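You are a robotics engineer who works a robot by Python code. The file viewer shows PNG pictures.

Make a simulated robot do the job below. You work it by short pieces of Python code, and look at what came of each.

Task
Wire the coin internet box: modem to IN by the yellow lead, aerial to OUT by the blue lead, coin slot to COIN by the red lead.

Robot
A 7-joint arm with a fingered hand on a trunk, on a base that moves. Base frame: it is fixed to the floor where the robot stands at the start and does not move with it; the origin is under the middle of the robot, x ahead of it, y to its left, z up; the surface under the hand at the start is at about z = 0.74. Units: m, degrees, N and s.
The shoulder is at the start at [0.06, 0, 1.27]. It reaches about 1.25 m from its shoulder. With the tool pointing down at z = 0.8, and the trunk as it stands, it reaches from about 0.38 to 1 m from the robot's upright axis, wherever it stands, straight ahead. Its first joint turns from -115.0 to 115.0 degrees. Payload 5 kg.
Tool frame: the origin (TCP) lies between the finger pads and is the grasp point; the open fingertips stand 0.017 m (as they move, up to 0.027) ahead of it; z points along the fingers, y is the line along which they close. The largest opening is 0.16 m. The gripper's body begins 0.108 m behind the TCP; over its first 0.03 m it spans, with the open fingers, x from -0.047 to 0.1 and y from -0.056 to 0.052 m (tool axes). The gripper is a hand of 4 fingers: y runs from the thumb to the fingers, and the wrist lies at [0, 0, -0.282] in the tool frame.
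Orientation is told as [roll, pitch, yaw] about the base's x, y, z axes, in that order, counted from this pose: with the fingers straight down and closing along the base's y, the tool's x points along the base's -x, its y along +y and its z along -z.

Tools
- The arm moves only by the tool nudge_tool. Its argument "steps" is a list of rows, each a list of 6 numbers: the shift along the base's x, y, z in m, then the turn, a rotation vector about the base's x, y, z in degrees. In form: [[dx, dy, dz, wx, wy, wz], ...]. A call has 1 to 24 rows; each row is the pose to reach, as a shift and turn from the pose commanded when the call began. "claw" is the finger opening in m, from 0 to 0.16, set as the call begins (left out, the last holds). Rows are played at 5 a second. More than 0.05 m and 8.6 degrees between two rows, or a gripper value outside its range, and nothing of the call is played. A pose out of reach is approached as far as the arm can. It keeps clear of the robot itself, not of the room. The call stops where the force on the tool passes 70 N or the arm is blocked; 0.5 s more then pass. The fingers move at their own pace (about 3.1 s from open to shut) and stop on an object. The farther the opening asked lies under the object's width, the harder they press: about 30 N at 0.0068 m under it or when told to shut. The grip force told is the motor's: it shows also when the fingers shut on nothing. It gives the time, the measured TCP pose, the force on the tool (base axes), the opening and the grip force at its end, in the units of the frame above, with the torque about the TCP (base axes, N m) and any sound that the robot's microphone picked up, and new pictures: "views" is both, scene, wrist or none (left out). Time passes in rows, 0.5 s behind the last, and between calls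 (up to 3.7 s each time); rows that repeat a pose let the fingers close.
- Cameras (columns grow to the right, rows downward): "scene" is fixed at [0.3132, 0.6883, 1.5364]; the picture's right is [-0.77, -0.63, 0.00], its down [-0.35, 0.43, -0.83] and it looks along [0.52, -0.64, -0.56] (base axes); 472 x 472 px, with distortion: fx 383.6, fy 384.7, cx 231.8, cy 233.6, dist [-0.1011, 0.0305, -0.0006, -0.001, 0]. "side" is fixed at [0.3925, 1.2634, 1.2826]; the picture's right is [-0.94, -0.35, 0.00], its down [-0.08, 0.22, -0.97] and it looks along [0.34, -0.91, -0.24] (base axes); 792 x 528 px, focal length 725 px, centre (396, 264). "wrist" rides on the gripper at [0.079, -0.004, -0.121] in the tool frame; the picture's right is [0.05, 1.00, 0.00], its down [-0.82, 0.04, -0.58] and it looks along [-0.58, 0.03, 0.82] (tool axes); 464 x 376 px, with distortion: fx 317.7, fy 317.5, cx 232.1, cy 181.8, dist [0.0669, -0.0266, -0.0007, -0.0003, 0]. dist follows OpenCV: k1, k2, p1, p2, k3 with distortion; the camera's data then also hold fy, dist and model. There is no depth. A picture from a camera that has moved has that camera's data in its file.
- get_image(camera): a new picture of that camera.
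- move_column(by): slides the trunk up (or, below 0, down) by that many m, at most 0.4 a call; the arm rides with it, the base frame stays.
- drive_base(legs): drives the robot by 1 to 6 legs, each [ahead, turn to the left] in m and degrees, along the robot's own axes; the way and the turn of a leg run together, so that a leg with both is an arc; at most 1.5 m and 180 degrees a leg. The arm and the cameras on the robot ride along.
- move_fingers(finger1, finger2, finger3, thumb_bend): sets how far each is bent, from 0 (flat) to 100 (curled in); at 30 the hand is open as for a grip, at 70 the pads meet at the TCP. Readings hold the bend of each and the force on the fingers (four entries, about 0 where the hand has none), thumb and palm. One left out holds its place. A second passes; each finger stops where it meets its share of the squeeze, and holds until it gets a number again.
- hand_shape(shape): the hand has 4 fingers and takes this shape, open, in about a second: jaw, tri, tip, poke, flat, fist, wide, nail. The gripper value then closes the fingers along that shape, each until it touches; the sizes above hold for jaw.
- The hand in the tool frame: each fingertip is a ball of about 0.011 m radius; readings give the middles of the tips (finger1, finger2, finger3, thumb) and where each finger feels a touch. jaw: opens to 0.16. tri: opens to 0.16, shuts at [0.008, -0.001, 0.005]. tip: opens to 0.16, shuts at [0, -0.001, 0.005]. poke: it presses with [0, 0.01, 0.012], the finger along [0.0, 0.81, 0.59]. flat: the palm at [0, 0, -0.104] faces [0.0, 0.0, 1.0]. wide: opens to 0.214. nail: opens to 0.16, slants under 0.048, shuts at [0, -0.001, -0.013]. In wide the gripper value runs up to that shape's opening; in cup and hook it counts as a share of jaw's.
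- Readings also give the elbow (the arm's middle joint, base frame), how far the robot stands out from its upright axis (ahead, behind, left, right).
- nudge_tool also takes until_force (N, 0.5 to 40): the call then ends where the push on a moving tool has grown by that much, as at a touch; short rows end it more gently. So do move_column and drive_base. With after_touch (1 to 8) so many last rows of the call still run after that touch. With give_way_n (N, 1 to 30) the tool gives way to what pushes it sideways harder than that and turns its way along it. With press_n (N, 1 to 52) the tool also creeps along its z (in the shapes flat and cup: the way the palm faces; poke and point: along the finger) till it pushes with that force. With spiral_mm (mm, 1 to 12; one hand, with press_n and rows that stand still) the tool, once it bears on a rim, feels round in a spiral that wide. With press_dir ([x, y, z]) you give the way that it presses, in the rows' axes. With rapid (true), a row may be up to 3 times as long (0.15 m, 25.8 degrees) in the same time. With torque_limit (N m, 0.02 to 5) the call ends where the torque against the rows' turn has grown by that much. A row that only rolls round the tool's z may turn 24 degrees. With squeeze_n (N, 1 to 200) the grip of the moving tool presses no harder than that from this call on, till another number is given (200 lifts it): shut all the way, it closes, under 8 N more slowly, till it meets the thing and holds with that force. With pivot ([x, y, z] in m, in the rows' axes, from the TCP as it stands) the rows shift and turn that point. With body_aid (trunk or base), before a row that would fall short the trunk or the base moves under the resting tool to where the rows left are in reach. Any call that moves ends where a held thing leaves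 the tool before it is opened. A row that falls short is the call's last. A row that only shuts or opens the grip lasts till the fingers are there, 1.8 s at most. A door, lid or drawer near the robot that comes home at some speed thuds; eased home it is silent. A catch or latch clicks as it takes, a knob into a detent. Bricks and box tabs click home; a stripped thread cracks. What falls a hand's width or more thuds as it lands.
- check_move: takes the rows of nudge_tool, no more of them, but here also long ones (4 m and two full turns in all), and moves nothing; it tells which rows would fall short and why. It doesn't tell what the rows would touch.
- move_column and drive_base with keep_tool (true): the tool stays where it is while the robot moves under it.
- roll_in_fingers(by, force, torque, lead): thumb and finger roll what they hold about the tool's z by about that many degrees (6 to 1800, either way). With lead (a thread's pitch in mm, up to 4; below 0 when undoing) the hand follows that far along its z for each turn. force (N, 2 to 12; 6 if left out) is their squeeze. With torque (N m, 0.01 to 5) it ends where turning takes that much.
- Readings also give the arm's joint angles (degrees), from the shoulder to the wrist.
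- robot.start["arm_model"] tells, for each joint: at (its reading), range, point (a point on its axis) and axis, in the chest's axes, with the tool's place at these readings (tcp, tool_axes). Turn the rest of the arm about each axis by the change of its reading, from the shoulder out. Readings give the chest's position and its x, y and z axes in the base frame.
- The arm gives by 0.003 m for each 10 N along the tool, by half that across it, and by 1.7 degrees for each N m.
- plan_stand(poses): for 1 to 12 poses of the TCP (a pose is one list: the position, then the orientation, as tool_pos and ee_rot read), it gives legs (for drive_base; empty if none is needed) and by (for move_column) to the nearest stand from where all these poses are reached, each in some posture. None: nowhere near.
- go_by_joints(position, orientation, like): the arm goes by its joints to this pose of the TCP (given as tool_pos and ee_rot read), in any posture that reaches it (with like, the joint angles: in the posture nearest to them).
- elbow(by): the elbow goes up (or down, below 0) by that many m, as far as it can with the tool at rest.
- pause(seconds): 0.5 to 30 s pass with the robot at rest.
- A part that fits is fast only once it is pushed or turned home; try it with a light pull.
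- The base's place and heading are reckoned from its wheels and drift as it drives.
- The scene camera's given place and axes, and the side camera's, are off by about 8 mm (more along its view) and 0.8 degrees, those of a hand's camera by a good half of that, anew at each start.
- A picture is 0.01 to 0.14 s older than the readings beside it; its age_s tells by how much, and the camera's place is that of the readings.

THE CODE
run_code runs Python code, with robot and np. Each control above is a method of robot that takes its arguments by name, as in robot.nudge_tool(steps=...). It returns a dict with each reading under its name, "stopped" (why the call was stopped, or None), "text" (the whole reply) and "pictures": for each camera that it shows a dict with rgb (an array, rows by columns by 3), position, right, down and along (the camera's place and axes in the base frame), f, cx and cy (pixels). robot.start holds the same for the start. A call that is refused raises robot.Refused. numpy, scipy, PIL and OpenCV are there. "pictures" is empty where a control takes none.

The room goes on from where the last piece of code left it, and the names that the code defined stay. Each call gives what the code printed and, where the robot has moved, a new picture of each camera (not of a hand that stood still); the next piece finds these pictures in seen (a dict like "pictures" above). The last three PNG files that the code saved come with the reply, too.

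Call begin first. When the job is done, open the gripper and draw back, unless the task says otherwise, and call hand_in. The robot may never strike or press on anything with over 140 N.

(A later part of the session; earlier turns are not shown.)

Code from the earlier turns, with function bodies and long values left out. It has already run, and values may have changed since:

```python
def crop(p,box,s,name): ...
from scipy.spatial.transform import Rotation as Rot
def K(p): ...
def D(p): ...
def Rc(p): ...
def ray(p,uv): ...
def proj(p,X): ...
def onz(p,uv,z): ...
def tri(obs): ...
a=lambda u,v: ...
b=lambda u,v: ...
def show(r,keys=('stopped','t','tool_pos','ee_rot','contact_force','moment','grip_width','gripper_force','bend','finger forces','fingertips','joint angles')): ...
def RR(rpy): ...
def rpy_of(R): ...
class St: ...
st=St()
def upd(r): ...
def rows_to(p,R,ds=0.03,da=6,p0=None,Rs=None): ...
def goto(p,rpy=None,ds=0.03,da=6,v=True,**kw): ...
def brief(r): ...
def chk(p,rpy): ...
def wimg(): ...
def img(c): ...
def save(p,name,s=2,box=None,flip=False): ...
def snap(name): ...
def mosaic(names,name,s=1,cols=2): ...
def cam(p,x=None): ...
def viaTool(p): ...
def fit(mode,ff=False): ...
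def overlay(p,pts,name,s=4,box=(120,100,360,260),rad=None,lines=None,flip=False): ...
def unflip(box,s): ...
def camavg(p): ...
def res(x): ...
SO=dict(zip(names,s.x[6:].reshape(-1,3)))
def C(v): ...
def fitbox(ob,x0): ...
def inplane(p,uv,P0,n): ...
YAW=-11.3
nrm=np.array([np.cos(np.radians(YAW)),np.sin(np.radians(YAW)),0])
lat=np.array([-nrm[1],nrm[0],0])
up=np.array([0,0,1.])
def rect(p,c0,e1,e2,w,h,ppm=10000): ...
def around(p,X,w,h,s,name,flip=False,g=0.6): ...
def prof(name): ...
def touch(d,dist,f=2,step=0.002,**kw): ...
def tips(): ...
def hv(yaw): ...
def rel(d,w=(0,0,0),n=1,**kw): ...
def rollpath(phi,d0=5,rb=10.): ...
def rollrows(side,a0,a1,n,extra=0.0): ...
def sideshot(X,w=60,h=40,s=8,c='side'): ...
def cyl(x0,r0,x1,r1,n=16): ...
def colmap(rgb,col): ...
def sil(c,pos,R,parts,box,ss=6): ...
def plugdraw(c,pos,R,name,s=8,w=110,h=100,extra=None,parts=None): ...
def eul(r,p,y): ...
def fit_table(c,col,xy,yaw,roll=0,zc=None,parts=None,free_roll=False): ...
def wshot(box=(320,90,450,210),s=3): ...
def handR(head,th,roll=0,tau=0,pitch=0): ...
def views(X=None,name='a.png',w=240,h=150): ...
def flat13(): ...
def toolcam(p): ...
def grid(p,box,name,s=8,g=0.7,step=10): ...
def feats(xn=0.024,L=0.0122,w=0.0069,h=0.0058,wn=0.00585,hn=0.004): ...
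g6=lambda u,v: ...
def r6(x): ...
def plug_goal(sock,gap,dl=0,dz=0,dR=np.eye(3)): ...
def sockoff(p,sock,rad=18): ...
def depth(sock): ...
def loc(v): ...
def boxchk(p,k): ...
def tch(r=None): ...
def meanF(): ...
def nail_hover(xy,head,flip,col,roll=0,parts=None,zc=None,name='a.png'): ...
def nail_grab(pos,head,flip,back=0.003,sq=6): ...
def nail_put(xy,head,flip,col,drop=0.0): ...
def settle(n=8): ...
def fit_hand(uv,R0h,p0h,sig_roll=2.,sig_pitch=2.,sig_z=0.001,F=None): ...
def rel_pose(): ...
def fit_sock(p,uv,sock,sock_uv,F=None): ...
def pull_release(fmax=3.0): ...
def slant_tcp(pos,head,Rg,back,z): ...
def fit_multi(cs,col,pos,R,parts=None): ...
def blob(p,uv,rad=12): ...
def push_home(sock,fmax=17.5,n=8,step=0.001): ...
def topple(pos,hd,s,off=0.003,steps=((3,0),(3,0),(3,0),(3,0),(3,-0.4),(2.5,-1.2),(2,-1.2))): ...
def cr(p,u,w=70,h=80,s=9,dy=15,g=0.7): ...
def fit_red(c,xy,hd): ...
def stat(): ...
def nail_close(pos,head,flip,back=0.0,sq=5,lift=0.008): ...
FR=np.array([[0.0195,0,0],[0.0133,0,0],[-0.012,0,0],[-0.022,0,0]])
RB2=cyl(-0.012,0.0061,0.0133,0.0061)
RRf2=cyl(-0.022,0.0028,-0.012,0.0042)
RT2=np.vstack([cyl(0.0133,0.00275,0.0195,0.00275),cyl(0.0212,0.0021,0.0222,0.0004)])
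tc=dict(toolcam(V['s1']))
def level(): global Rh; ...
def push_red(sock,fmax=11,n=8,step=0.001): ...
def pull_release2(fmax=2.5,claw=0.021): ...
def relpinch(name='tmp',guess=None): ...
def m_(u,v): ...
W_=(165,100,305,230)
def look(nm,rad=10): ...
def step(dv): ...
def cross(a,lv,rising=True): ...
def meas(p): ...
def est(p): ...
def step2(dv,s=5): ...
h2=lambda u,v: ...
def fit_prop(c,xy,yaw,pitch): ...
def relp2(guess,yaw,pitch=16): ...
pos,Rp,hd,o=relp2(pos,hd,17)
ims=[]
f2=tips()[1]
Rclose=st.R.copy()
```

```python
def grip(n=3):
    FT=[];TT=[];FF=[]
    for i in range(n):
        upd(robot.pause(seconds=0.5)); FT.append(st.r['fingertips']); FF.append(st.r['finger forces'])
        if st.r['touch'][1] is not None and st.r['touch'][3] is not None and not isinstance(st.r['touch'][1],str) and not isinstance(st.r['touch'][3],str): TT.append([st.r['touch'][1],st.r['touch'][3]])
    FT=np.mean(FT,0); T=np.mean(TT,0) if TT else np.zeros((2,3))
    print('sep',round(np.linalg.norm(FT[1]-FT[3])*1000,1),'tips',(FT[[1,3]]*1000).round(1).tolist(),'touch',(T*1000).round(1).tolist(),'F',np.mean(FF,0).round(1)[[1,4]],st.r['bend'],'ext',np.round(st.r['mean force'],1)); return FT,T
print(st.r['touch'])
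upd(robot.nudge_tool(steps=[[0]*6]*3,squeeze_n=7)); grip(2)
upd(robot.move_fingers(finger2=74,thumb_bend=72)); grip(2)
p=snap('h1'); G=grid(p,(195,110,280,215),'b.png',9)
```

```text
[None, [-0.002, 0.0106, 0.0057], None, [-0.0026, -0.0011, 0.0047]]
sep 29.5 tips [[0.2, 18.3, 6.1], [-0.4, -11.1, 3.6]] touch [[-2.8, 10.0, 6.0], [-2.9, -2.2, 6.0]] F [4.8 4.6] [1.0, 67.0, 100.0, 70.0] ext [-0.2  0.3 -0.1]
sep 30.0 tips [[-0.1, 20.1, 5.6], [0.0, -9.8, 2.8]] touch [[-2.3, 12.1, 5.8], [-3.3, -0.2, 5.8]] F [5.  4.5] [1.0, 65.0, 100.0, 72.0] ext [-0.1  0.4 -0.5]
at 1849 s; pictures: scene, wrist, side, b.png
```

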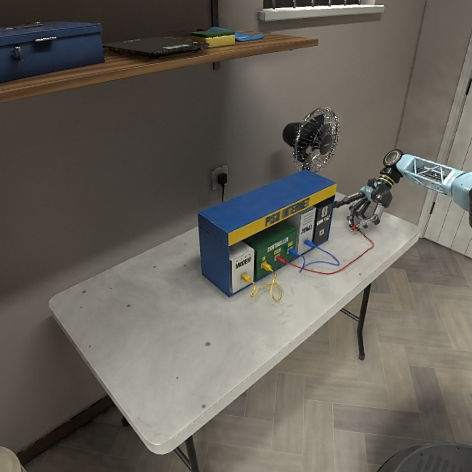

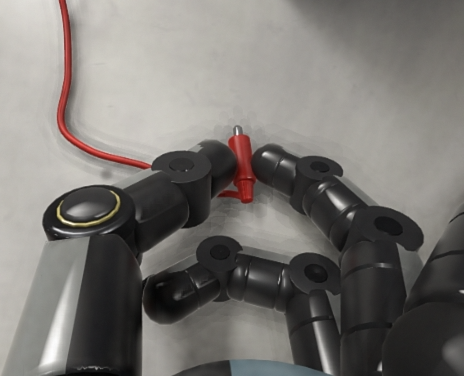

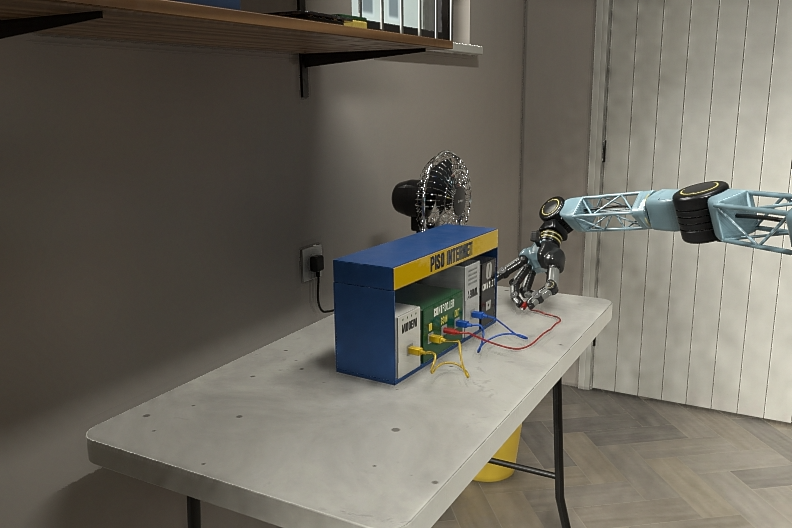

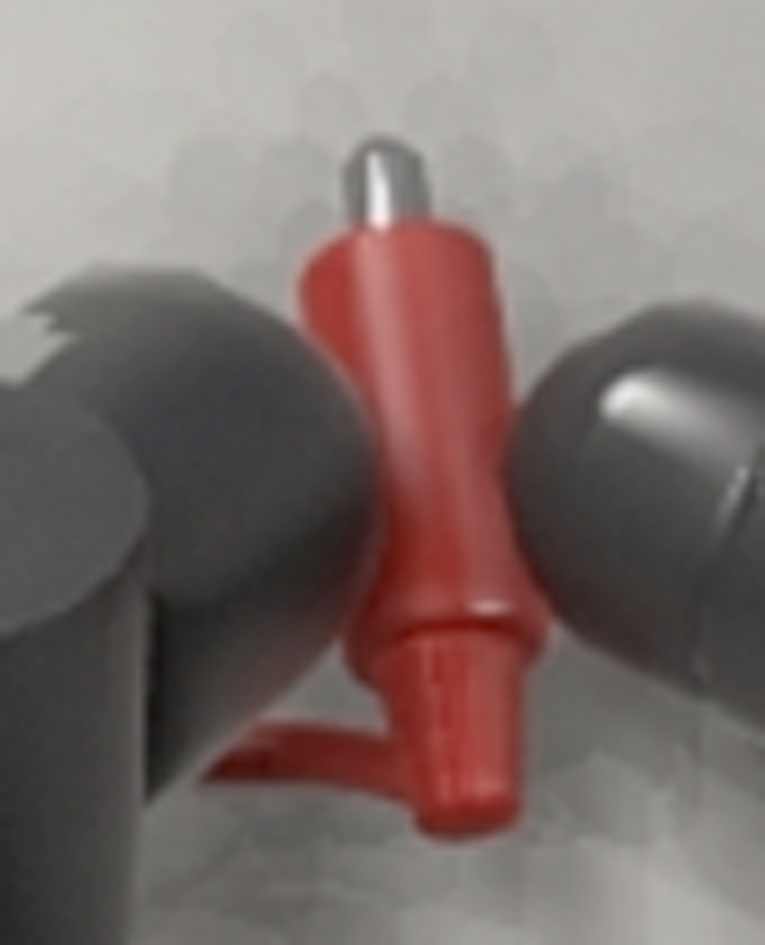

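```python
upd(robot.nudge_tool(steps=[[0]*6]*2,squeeze_n=10)); FT,T=grip(2)
uv=[G(385,180),G(399,262),G(447,650),G(468,814)]
R0h=Rclose.T@eul(0,13,hd+5); Pm=(FT[1]+FT[3])/2; p0h=Pm+R0h@[0.007,0,-0.0042]
ph,Rh=fit_hand(uv,R0h,p0h,sig_roll=0.1,sig_pitch=4,sig_z=0.0006,F=FR)
level(); print('tips in plug frame',((FT[[1,3]]-ph)@Rh*1000).round(1),'axis',Rh[:,0],'theta_rel',np.degrees(np.arctan2(Rh[2,0],Rh[0,0])))
tc['rgb']=p['rgb']; plugdraw(tc,ph,Rh,'b.png',parts=[(q,(0,255,0)) for q in (RB2,RRf2,RT2)])
CORN=SO['slot']-lat*0.0465+nrm*0.001; CORN[2]=0.968; print(CORN)
sd=robot.get_image(camera='side')['pictures']['side']; sc=robot.get_image(camera='scene')['pictures']['scene']
print(proj(sd,CORN),proj(sc,CORN))
def ridge_goal(gap,roll=-45,along=0.0,side=0.0):
    Rw=eul(0,0,YAW+90)@eul(roll,0,0); Rt=Rw@Rh.T
    c=CORN+lat*(0.014+along)+Rw[:,2]*(0.0061+gap)+Rw[:,1]*side
    return c-Rt@ph,Rt
pg,Rt=ridge_goal(0.03); print(pg,rpy_of(Rt)); print(chk(pg,rpy_of(Rt)))
```

```text
sep 30.0 tips [[-0.1, 20.1, 5.6], [0.0, -9.8, 2.8]] touch [[-2.2, 11.8, 5.6], [-2.6, 0.2, 6.2]] F [4.2 3.8] [1.0, 66.0, 100.0, 71.0] ext [-0.2 -0.1 -0.1]
fit [-1.447  -0.2595  0.0608] [ 0.     -2.2914  3.2867] 0.9874104602628364
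tips in plug frame [[ -6.1 -14.1   3.5]
 [ -4.7  15.9   5.1]] axis [ 0.5142 -0.124   0.8486] theta_rel 58.78593860741648
[ 0.7639 -0.3973  0.968 ]
[[494.822 225.289]] [[334.1549 185.1813]]
[ 0.731  -0.3848  0.9936] [ 67.4424  40.5555 -53.8962]
every row is in reach
fingertips at the last pose, as now bent (base frame): [[0.792, -0.411, 1.104], [0.748, -0.386, 1.005], [0.697, -0.436, 0.971], [0.726, -0.38, 0.985]]
at 1851 s; pictures: scene, wrist, side, b.png
```

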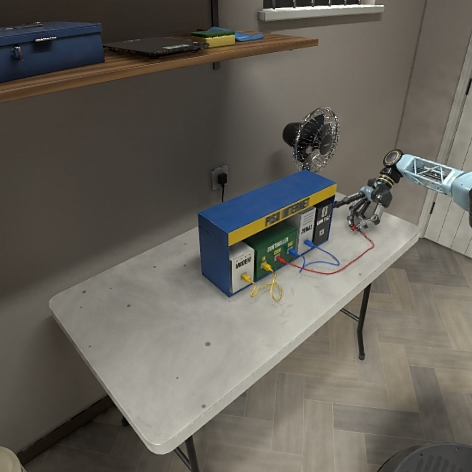

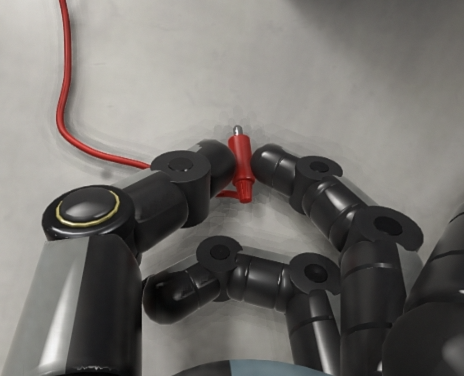

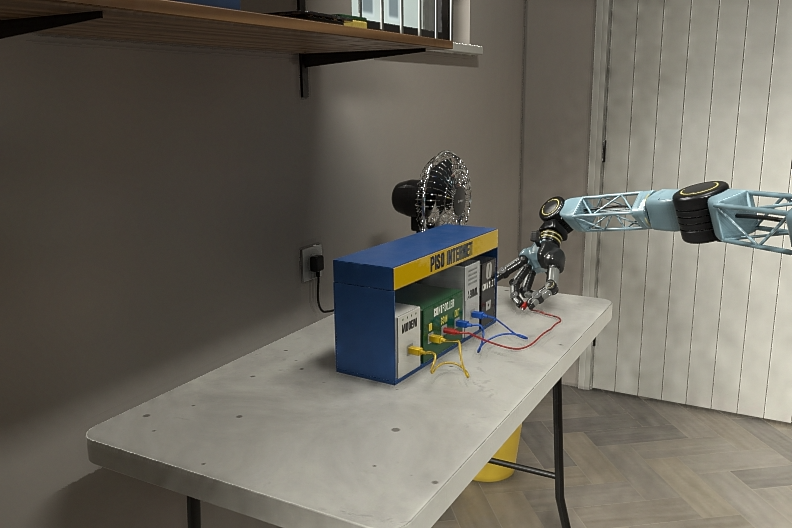

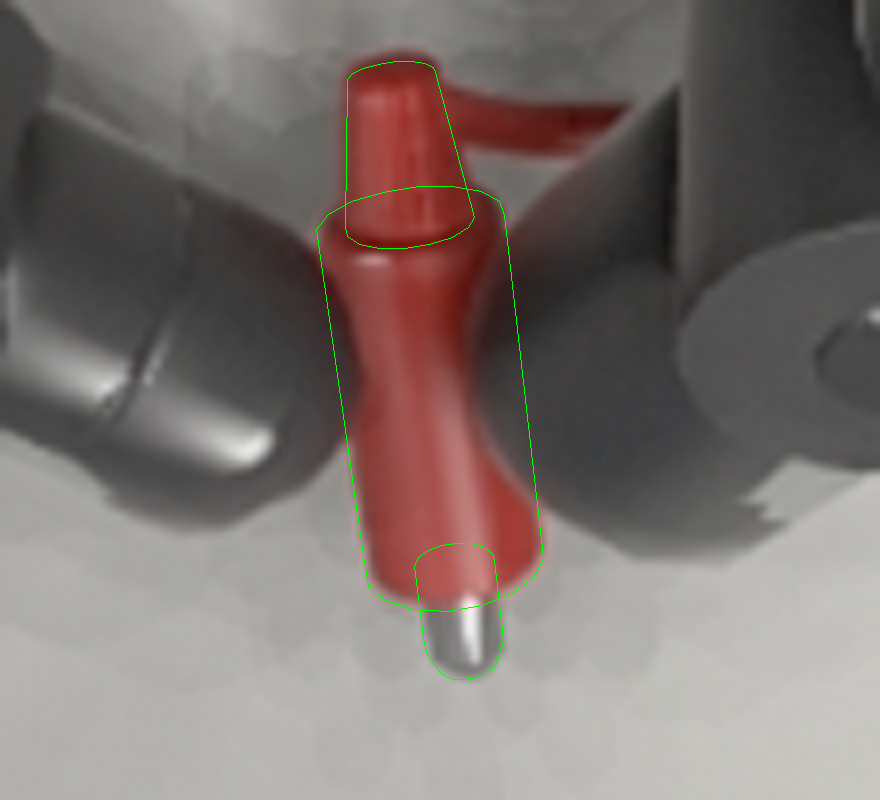

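```python
Rh_fit=Rh.copy(); ph_fit=ph.copy()
ims=[]; XB=[0.70,-0.40,0.88]
goto([0.68,-0.505,0.81],None,ds=0.008,v=False); stat()
pg,Rt=ridge_goal(0.03,roll=-20); goto([0.655,-0.46,0.92],Rt,ds=0.01,da=3,v=False); stat(); ims.append(sideshot(XB,170,170,4))
pg,Rt=ridge_goal(0.06); goto(pg-lat*0.02,Rt,ds=0.01,da=3,v=False); stat(); ims.append(sideshot(XB,170,170,4))
pg,Rt=ridge_goal(0.03); goto(pg,Rt,ds=0.006,da=3,until_force=3); stat()
mosaic(ims,'a.png',1,2); p=snap('g1'); save(p,'b.png',3,(110,40,370,300))
```

```text
1852.7 None [ 0.68  -0.505  0.809] 0.1244 [0.0, 4.2, 0.0, 0.0, 3.8, 0.1] touch: [-, [-0.0013, 0.0124, 0.0053], -, [-0.0031, 0.0002, 0.0054]]
1855.9 None [ 0.655 -0.462  0.92 ] 0.1244 [0.1, 4.1, 0.1, 0.0, 3.7, 0.0] touch: [-, [-0.002, 0.0121, 0.0067], -, [-0.0032, -0.0001, 0.0059]]
1859.1 None [ 0.706 -0.4    1.014] 0.1244 [0.0, 4.0, 0.1, 0.1, 3.7, 0.0] touch: [-, [-0.0018, 0.0109, 0.006], -, [-0.0032, 0.0001, 0.0059]]
stopped: None | t: 1860.9 | tool_pos: [0.7314, -0.3862, 0.9937] | ee_rot: [67.4, 40.9, -53.8] | contact_force: [-0.4, -0.2, -0.4] | grip_width: 0.1244 | gripper_force: 3.7 | joint angles: [89.0, 92.8, 95.2, 82.5, -25.6, 61.5, -31.7] | elbow: [0.1077, -0.4967, 1.0413]
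1860.9 None [ 0.731 -0.386  0.994] 0.1244 [0.0, 4.0, 0.0, 0.0, 3.8, 0.0] touch: [-, [-0.0019, 0.0106, 0.0058], -, [-0.0028, 0.0001, 0.0061]]
at 1861 s; pictures: scene, wrist, side, a.png, b.png
```

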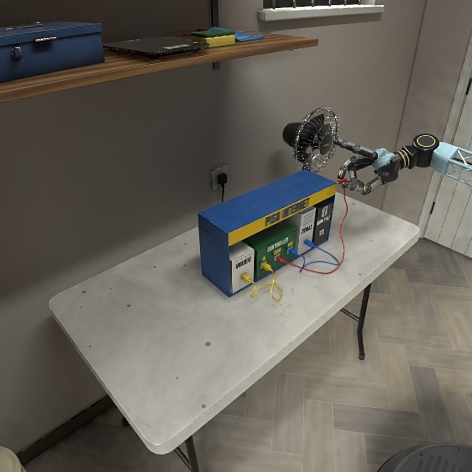

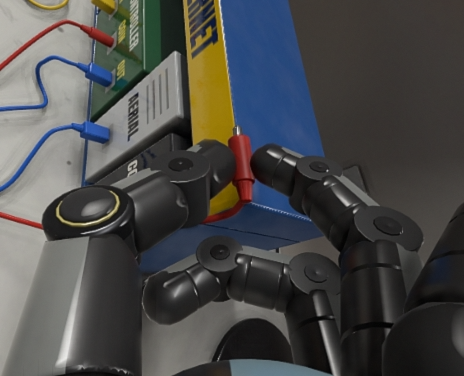

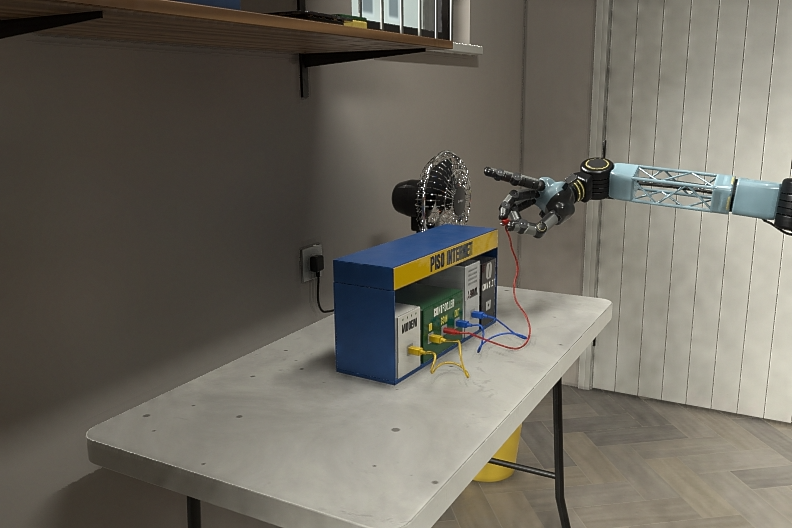

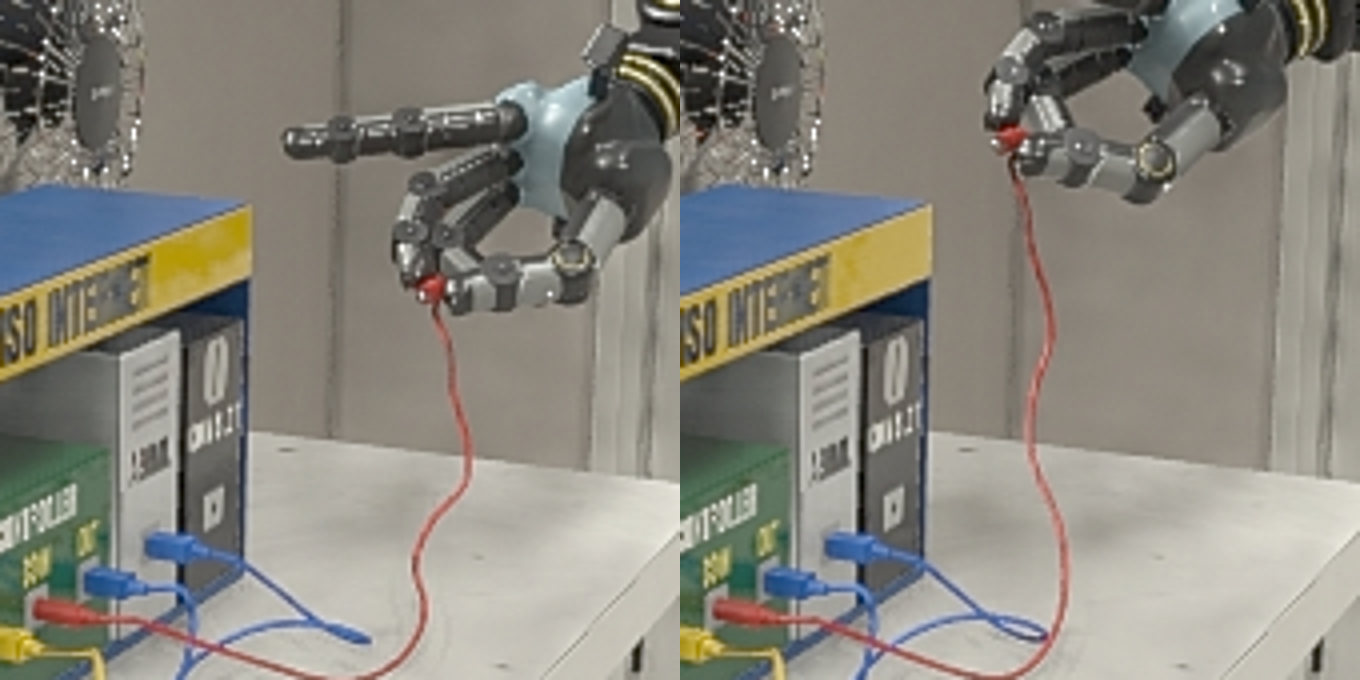

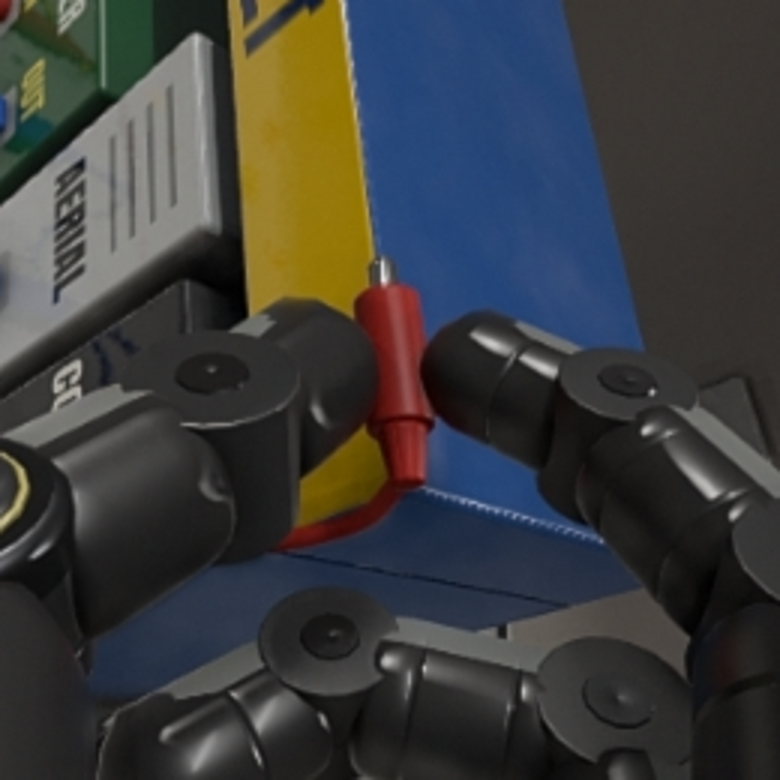

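```python
g3=lambda u,v:(110+(u+.5)/3-.5,40+(v+.5)/3-.5)
c1=C('g1'); print('pred corner',proj(c1,CORN),'pred ridge',proj(c1,[CORN+lat*0.06,CORN+lat*0.12]))
print('seen corner',g3(410,484),'ridge',g3(373,230),g3(341,0))
for uv in (g3(410,484),g3(373,230),g3(341,0),g3(600,541)):
    X=inplane(c1,uv,CORN,up); print('on z=.968',loc((X-CORN)*1000))
for uv in (g3(247,310),g3(228,0)):
    X=inplane(c1,uv,CORN,nrm); print('fascia bottom on front plane',loc((X-CORN)*1000))
pg,Rt=ridge_goal(0.016,along=-0.002); goto(pg,Rt,ds=0.004,da=3,until_force=2.5,v=False); stat()
p=snap('g2'); c2=C('g2'); print('pred corner',proj(c2,CORN)); G=grid(p,(195,90,295,230),'b.png',7)
mosaic([sideshot(CORN,60,50,12),sideshot(CORN,60,50,12,'scene')],'a.png',1,2)
```

```text
pred corner [[238.3971 205.4921]] pred ridge [[228.5831 123.4842]
 [220.5264  56.043 ]]
seen corner (246.33333333333334, 201.0) ridge (234.0, 116.33333333333333) (223.33333333333331, 39.666666666666664)
on z=.968 [8.64 4.61 0.  ]
on z=.968 [ 7.11 69.    0.  ]
on z=.968 [  5.98 140.58   0.  ]
on z=.968 [90.51  3.65  0.  ]
fascia bottom on front plane [  0.    62.09 -37.9 ]
fascia bottom on front plane [  0.   165.25 -36.78]
1862.7 None [ 0.74  -0.387  0.985] 0.1244 [0.0, 4.1, 0.0, 0.0, 3.8, 0.1] touch: [-, [-0.002, 0.0116, 0.0059], -, [-0.0035, 0.0001, 0.0058]]
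pred corner [[239.0629 198.489 ]]
at 1863 s; pictures: scene, wrist, side, b.png, a.png
```

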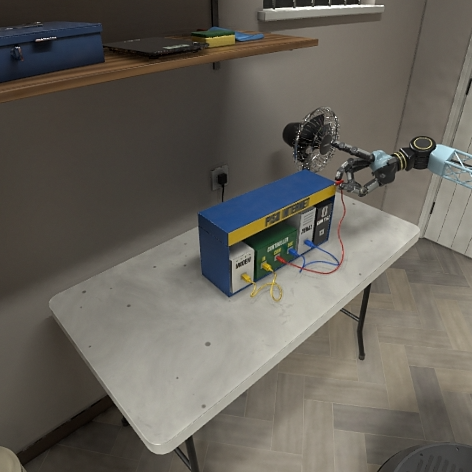

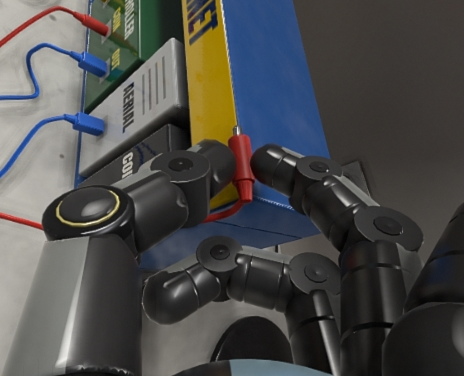

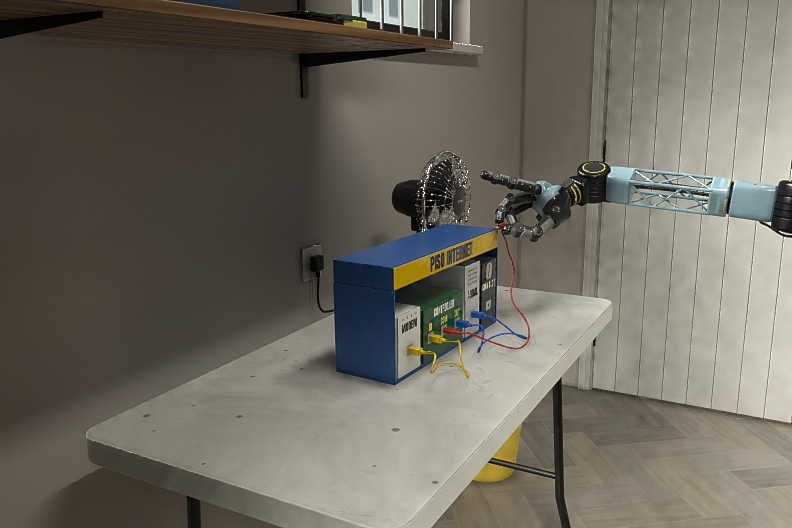

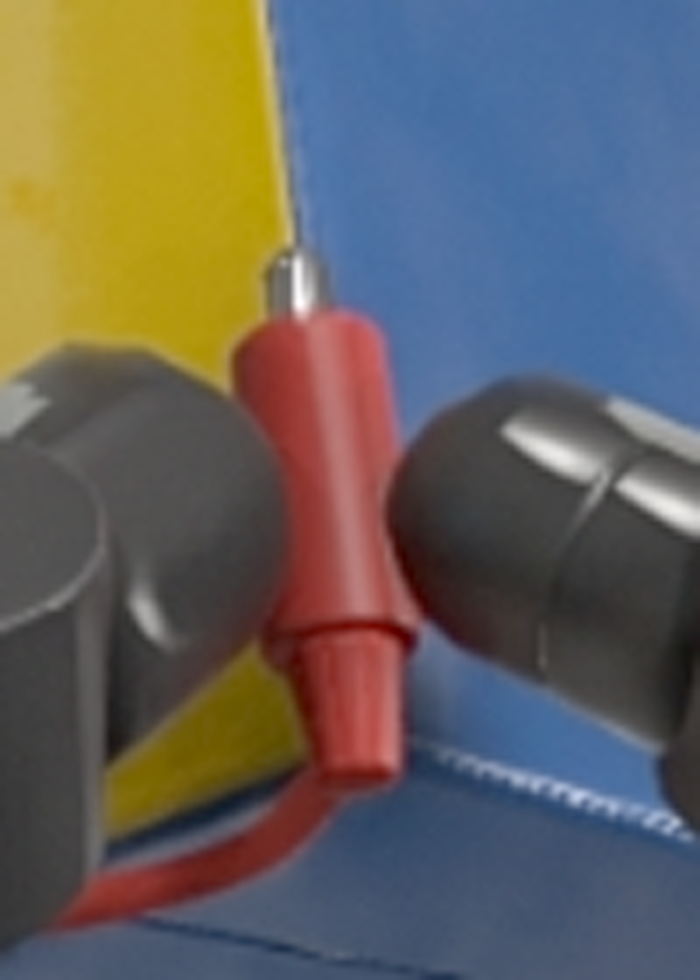

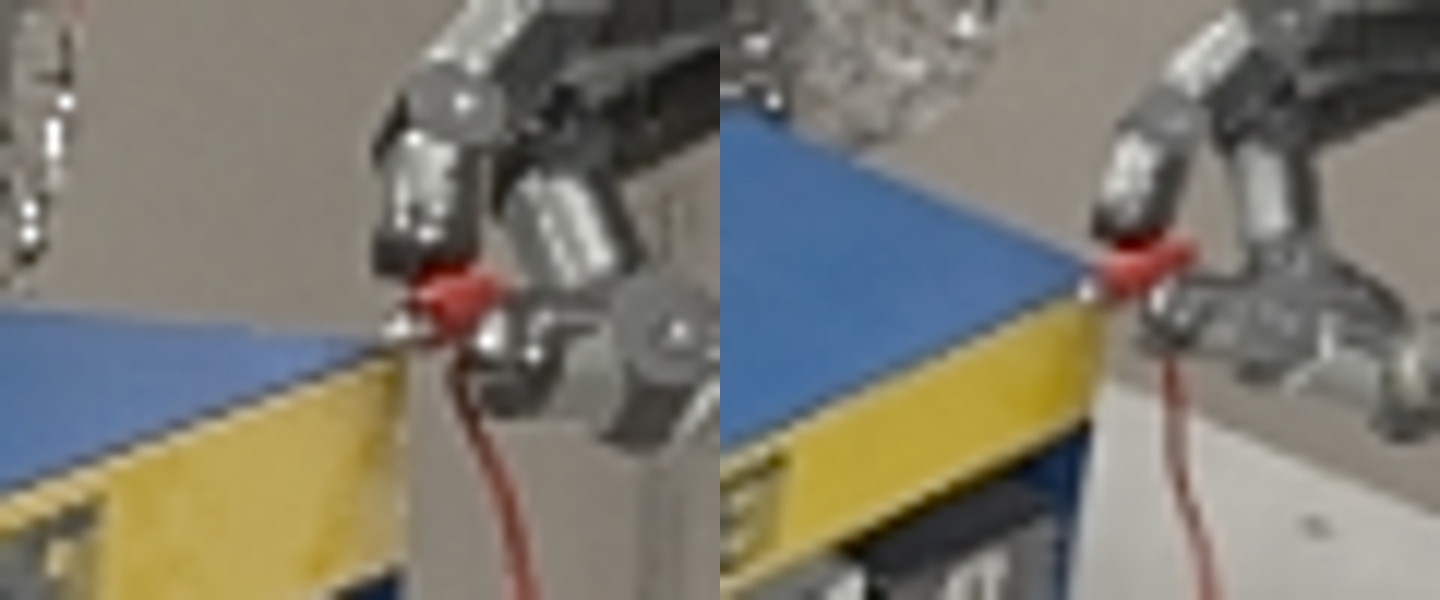

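```python
P0=CORN+nrm*0.001
pts=[inplane(c2,G(*q),P0,nrm) for q in ((355,725),(297,230),(268,0))]+[inplane(c1,q,P0,nrm) for q in (g3(410,484),g3(373,230),g3(341,0))]
for X in pts: print(loc((X-CORN)*1000))
CORN=P0+lat*((pts[0]-P0)@lat+(pts[3]-P0)@lat)/2; CORN[2]=np.mean([pts[0][2],pts[1][2]]); print(CORN)
# wanted in-hand slant: pivot the model about the pinch
Pm=(FT[1]+FT[3])/2
def pivot_model(deg):
    global ph,Rh
    Q=Rot.from_rotvec(Rh[:,1]*np.radians(deg)).as_matrix(); ph=Pm+Q@(ph-Pm); Rh=Q@Rh; print('theta_rel',np.degrees(np.arctan2(Rh[2,0],Rh[0,0])))
pivot_model(6)
pg,Rt=ridge_goal(0.006,along=-0.001); goto(pg,Rt,ds=0.003,da=2,until_force=2.5,v=False); stat()
p=snap('g3'); c3=C('g3'); G=grid(p,(195,90,295,230),'b.png',7); print('pred ridge',proj(c3,[CORN,CORN+lat*0.04,CORN+lat*0.06]))
mosaic([sideshot(CORN,60,50,12),sideshot(CORN,60,50,12,'scene')],'a.png',1,2)
```

```text
[1.   2.16 4.24]
[ 1.   49.81  5.03]
[ 1.   75.05  5.19]
[1.   1.32 5.82]
[ 1.   63.77  4.7 ]
[  1.   133.94   3.86]
[ 0.7653 -0.3958  0.9726]
theta_rel 64.83226342967257
1864.8 None [ 0.749 -0.387  0.979] 0.1244 [0.1, 4.0, 0.0, 0.0, 3.7, 0.1] touch: [-, [-0.0023, 0.0115, 0.0064], -, [-0.0027, 0.0002, 0.006]]
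pred ridge [[242.4129 195.0063]
 [234.3394 135.9751]
 [230.8705 110.5356]]
at 1865 s; pictures: scene, wrist, side, b.png, a.png
```

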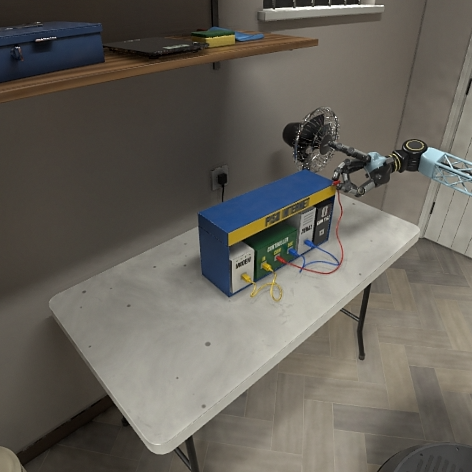

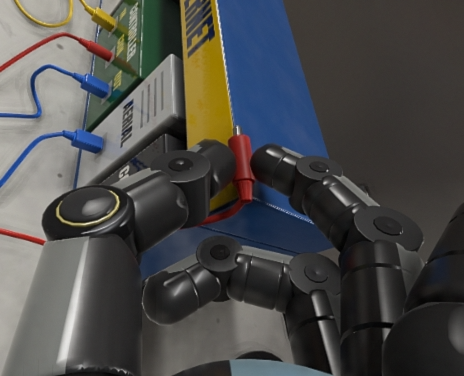

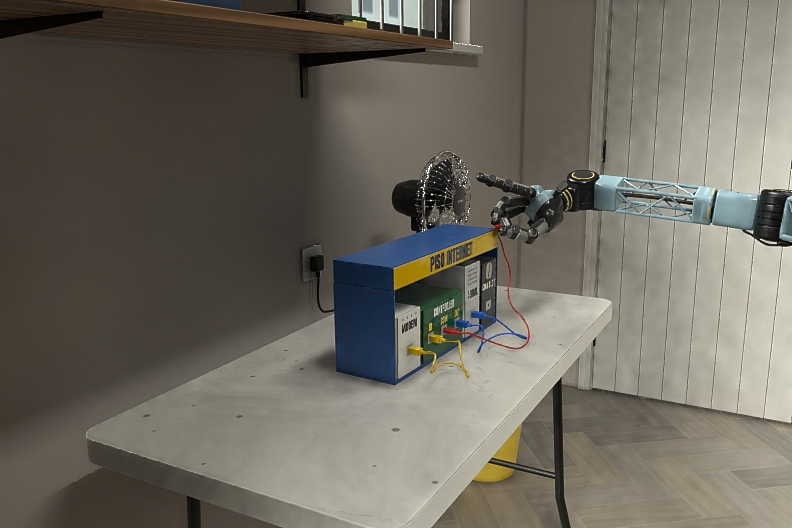

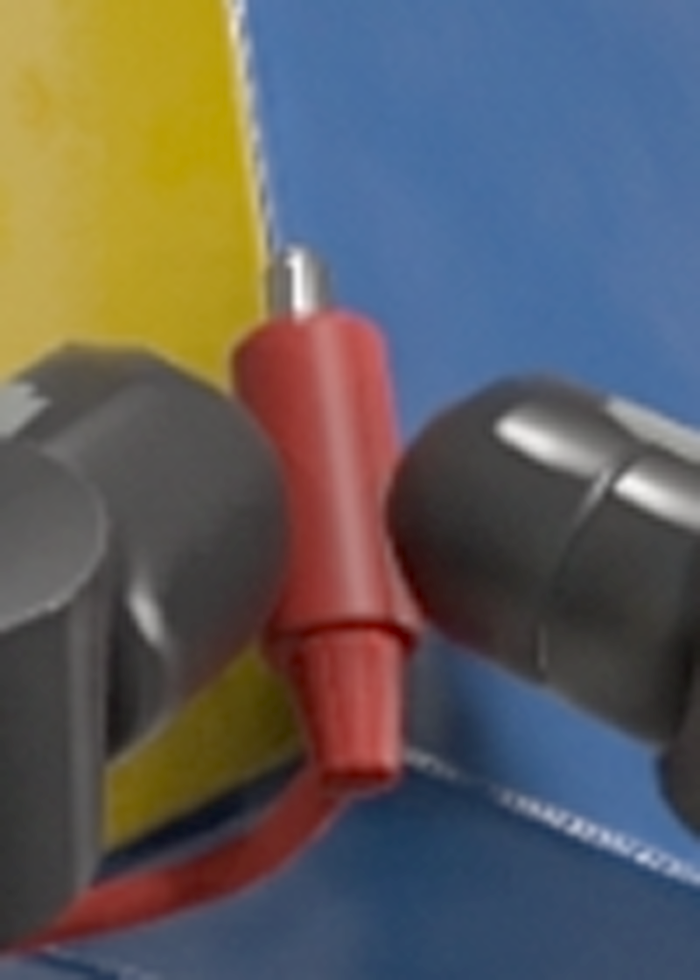

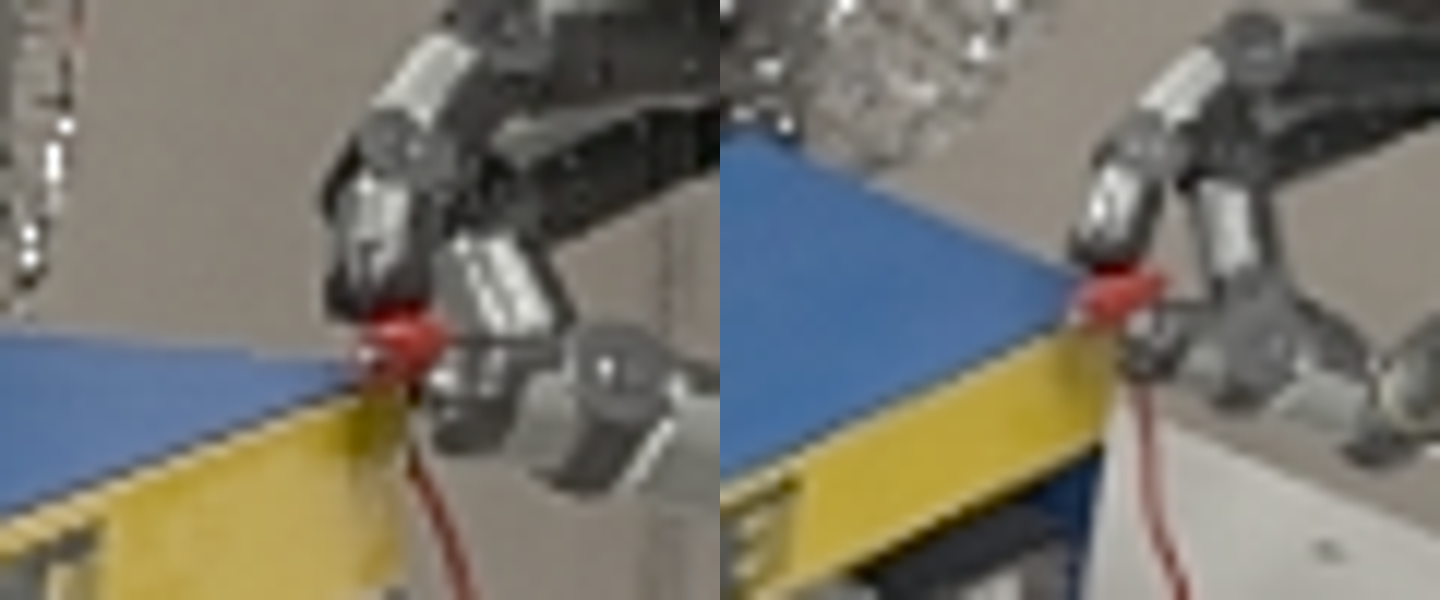

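```python
Rw=eul(0,0,YAW+90)@eul(-45,0,0); bz=Rw[:,2]; by=Rw[:,1]
def roff(): return (Rw.T@(st.p+st.R@ph-CORN)*1000).round(1)
o=roff(); print('along,side,height',o)
rel(-by*o[1]/1000*0.8-bz*0.002,n=2); print(roff()); ims=[cr(wimg(),(243,160),70,110,5,0)]
r=touch(-bz,0.009,2,0.0006); print(r['stopped'],roff()); FT,T=grip(2); print('F along,side,height',(Rw.T@np.array(st.r['mean force'])).round(2)); ims.append(cr(wimg(),(243,160),70,110,5,0))
mosaic(ims,'a.png',1,2); mosaic([sideshot(CORN,60,50,12),sideshot(CORN,60,50,12,'scene')],'b.png',1,2)
```

```text
along,side,height [14.5  1.  10.5]
[12.3  1.  11.1]
stopped in row 4: the force on the tool changed by as much as was asked; the commanded pose now lies on the row's line, as far along as the tool got [12.   0.7 11. ]
sep 27.6 tips [[-0.1, 20.1, 5.6], [0.3, -7.4, 3.2]] touch [[-1.2, 11.6, 6.3], [-2.8, 1.5, 6.0]] F [4.9 6. ] [1.0, 65.0, 100.0, 70.0] ext [-2.3  0.6  1.1]
F along,side,height [0.11 0.93 2.47]
at 1868 s; pictures: scene, wrist, side, a.png, b.png
```

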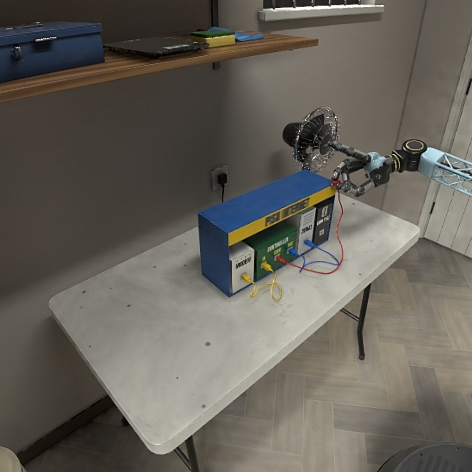

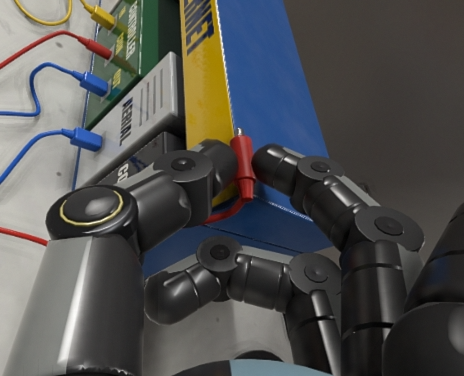

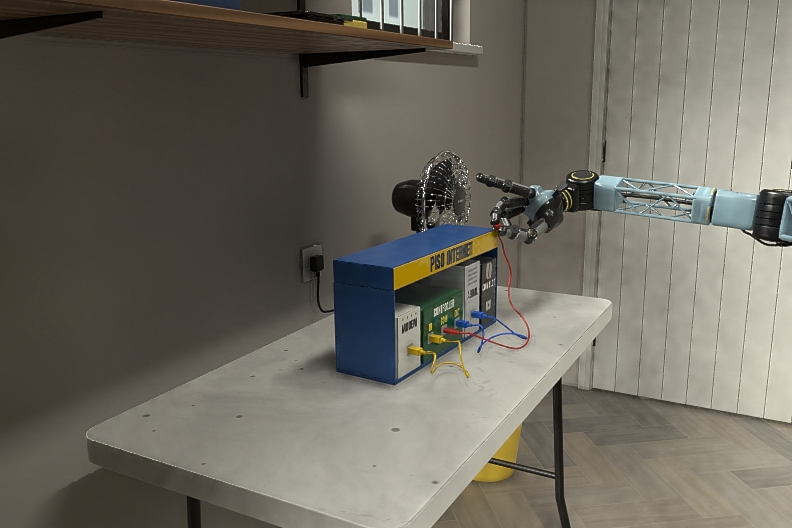

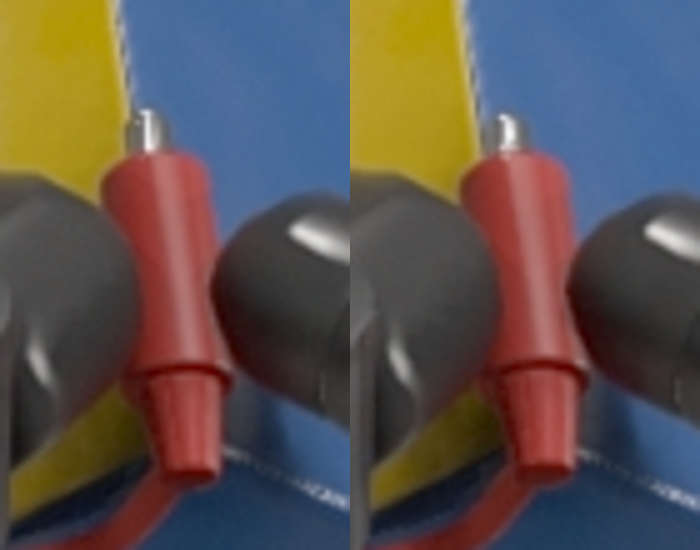

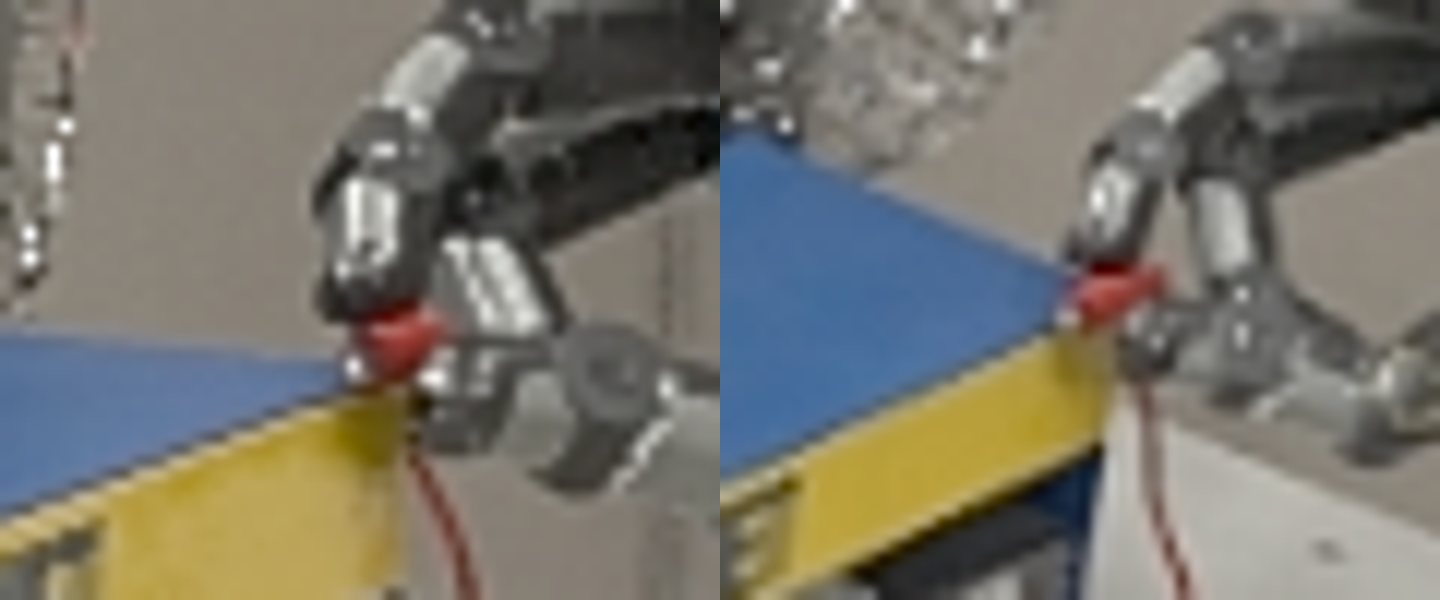

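```python
ims=[]
upd(robot.nudge_tool(steps=[[0]*6]*2,squeeze_n=6))
for k in range(5):
    rel(-bz*0.0007); FT,T=grip(2); F_=Rw.T@np.array(st.r['mean force']); print('   ',roff(),'F',F_.round(2)); ims.append(cr(wimg(),(243,160),70,110,4,0))
    if F_[2]>7 or abs(F_[1])>3 or (T[:,0].mean()>-0.0005): break
mosaic(ims,'a.png',1,5); mosaic([sideshot(CORN,60,50,12),sideshot(CORN,60,50,12,'scene')],'b.png',1,2)
```

```text
sep 30.0 tips [[-0.1, 20.1, 5.6], [0.7, -9.7, 1.9]] touch [[-1.7, 11.8, 7.2], [-3.3, 0.2, 5.8]] F [3.9 3.1] [1.0, 65.0, 100.0, 71.0] ext [-2.  -0.2  3.1]
    [11.9  0.4 10.8] F [-0.61 -0.86  3.53]
sep 30.0 tips [[-0.1, 20.1, 5.6], [0.7, -9.7, 1.9]] touch [[-2.1, 11.8, 7.4], [-3.2, 0.2, 5.5]] F [4. 3.] [1.0, 65.0, 100.0, 71.0] ext [-2.4 -0.2  3.1]
    [11.9  0.4 10.8] F [-0.63 -0.56  3.8 ]
sep 30.0 tips [[-0.1, 20.1, 5.6], [0.7, -9.7, 1.9]] touch [[-2.2, 12.2, 6.7], [-3.2, 0.2, 6.2]] F [4.8 2.9] [1.0, 65.0, 100.0, 71.0] ext [-3.   0.2  4.7]
    [12.   0.9 10.5] F [-0.44 -1.19  5.45]
sep 30.0 tips [[-0.1, 20.1, 5.6], [0.7, -9.7, 1.9]] touch [[-2.3, 11.8, 7.2], [-3.0, -0.2, 6.0]] F [4.8 2.9] [1.0, 65.0, 100.0, 71.0] ext [-3.  -0.1  4.2]
    [12.   0.9 10.5] F [-0.67 -0.9   5.09]
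sep 30.7 tips [[-0.1, 20.1, 5.6], [1.1, -10.5, 2.9]] touch [[-2.2, 12.1, 5.9], [-2.2, -0.2, 5.1]] F [4.2 4.6] [1.0, 65.0, 100.0, 71.0] ext [-5.4  0.8  5.1]
    [13.5 -0.6  9.1] F [-0.32  0.24  7.41]
at 1876 s; pictures: scene, wrist, side, a.png, b.png
```

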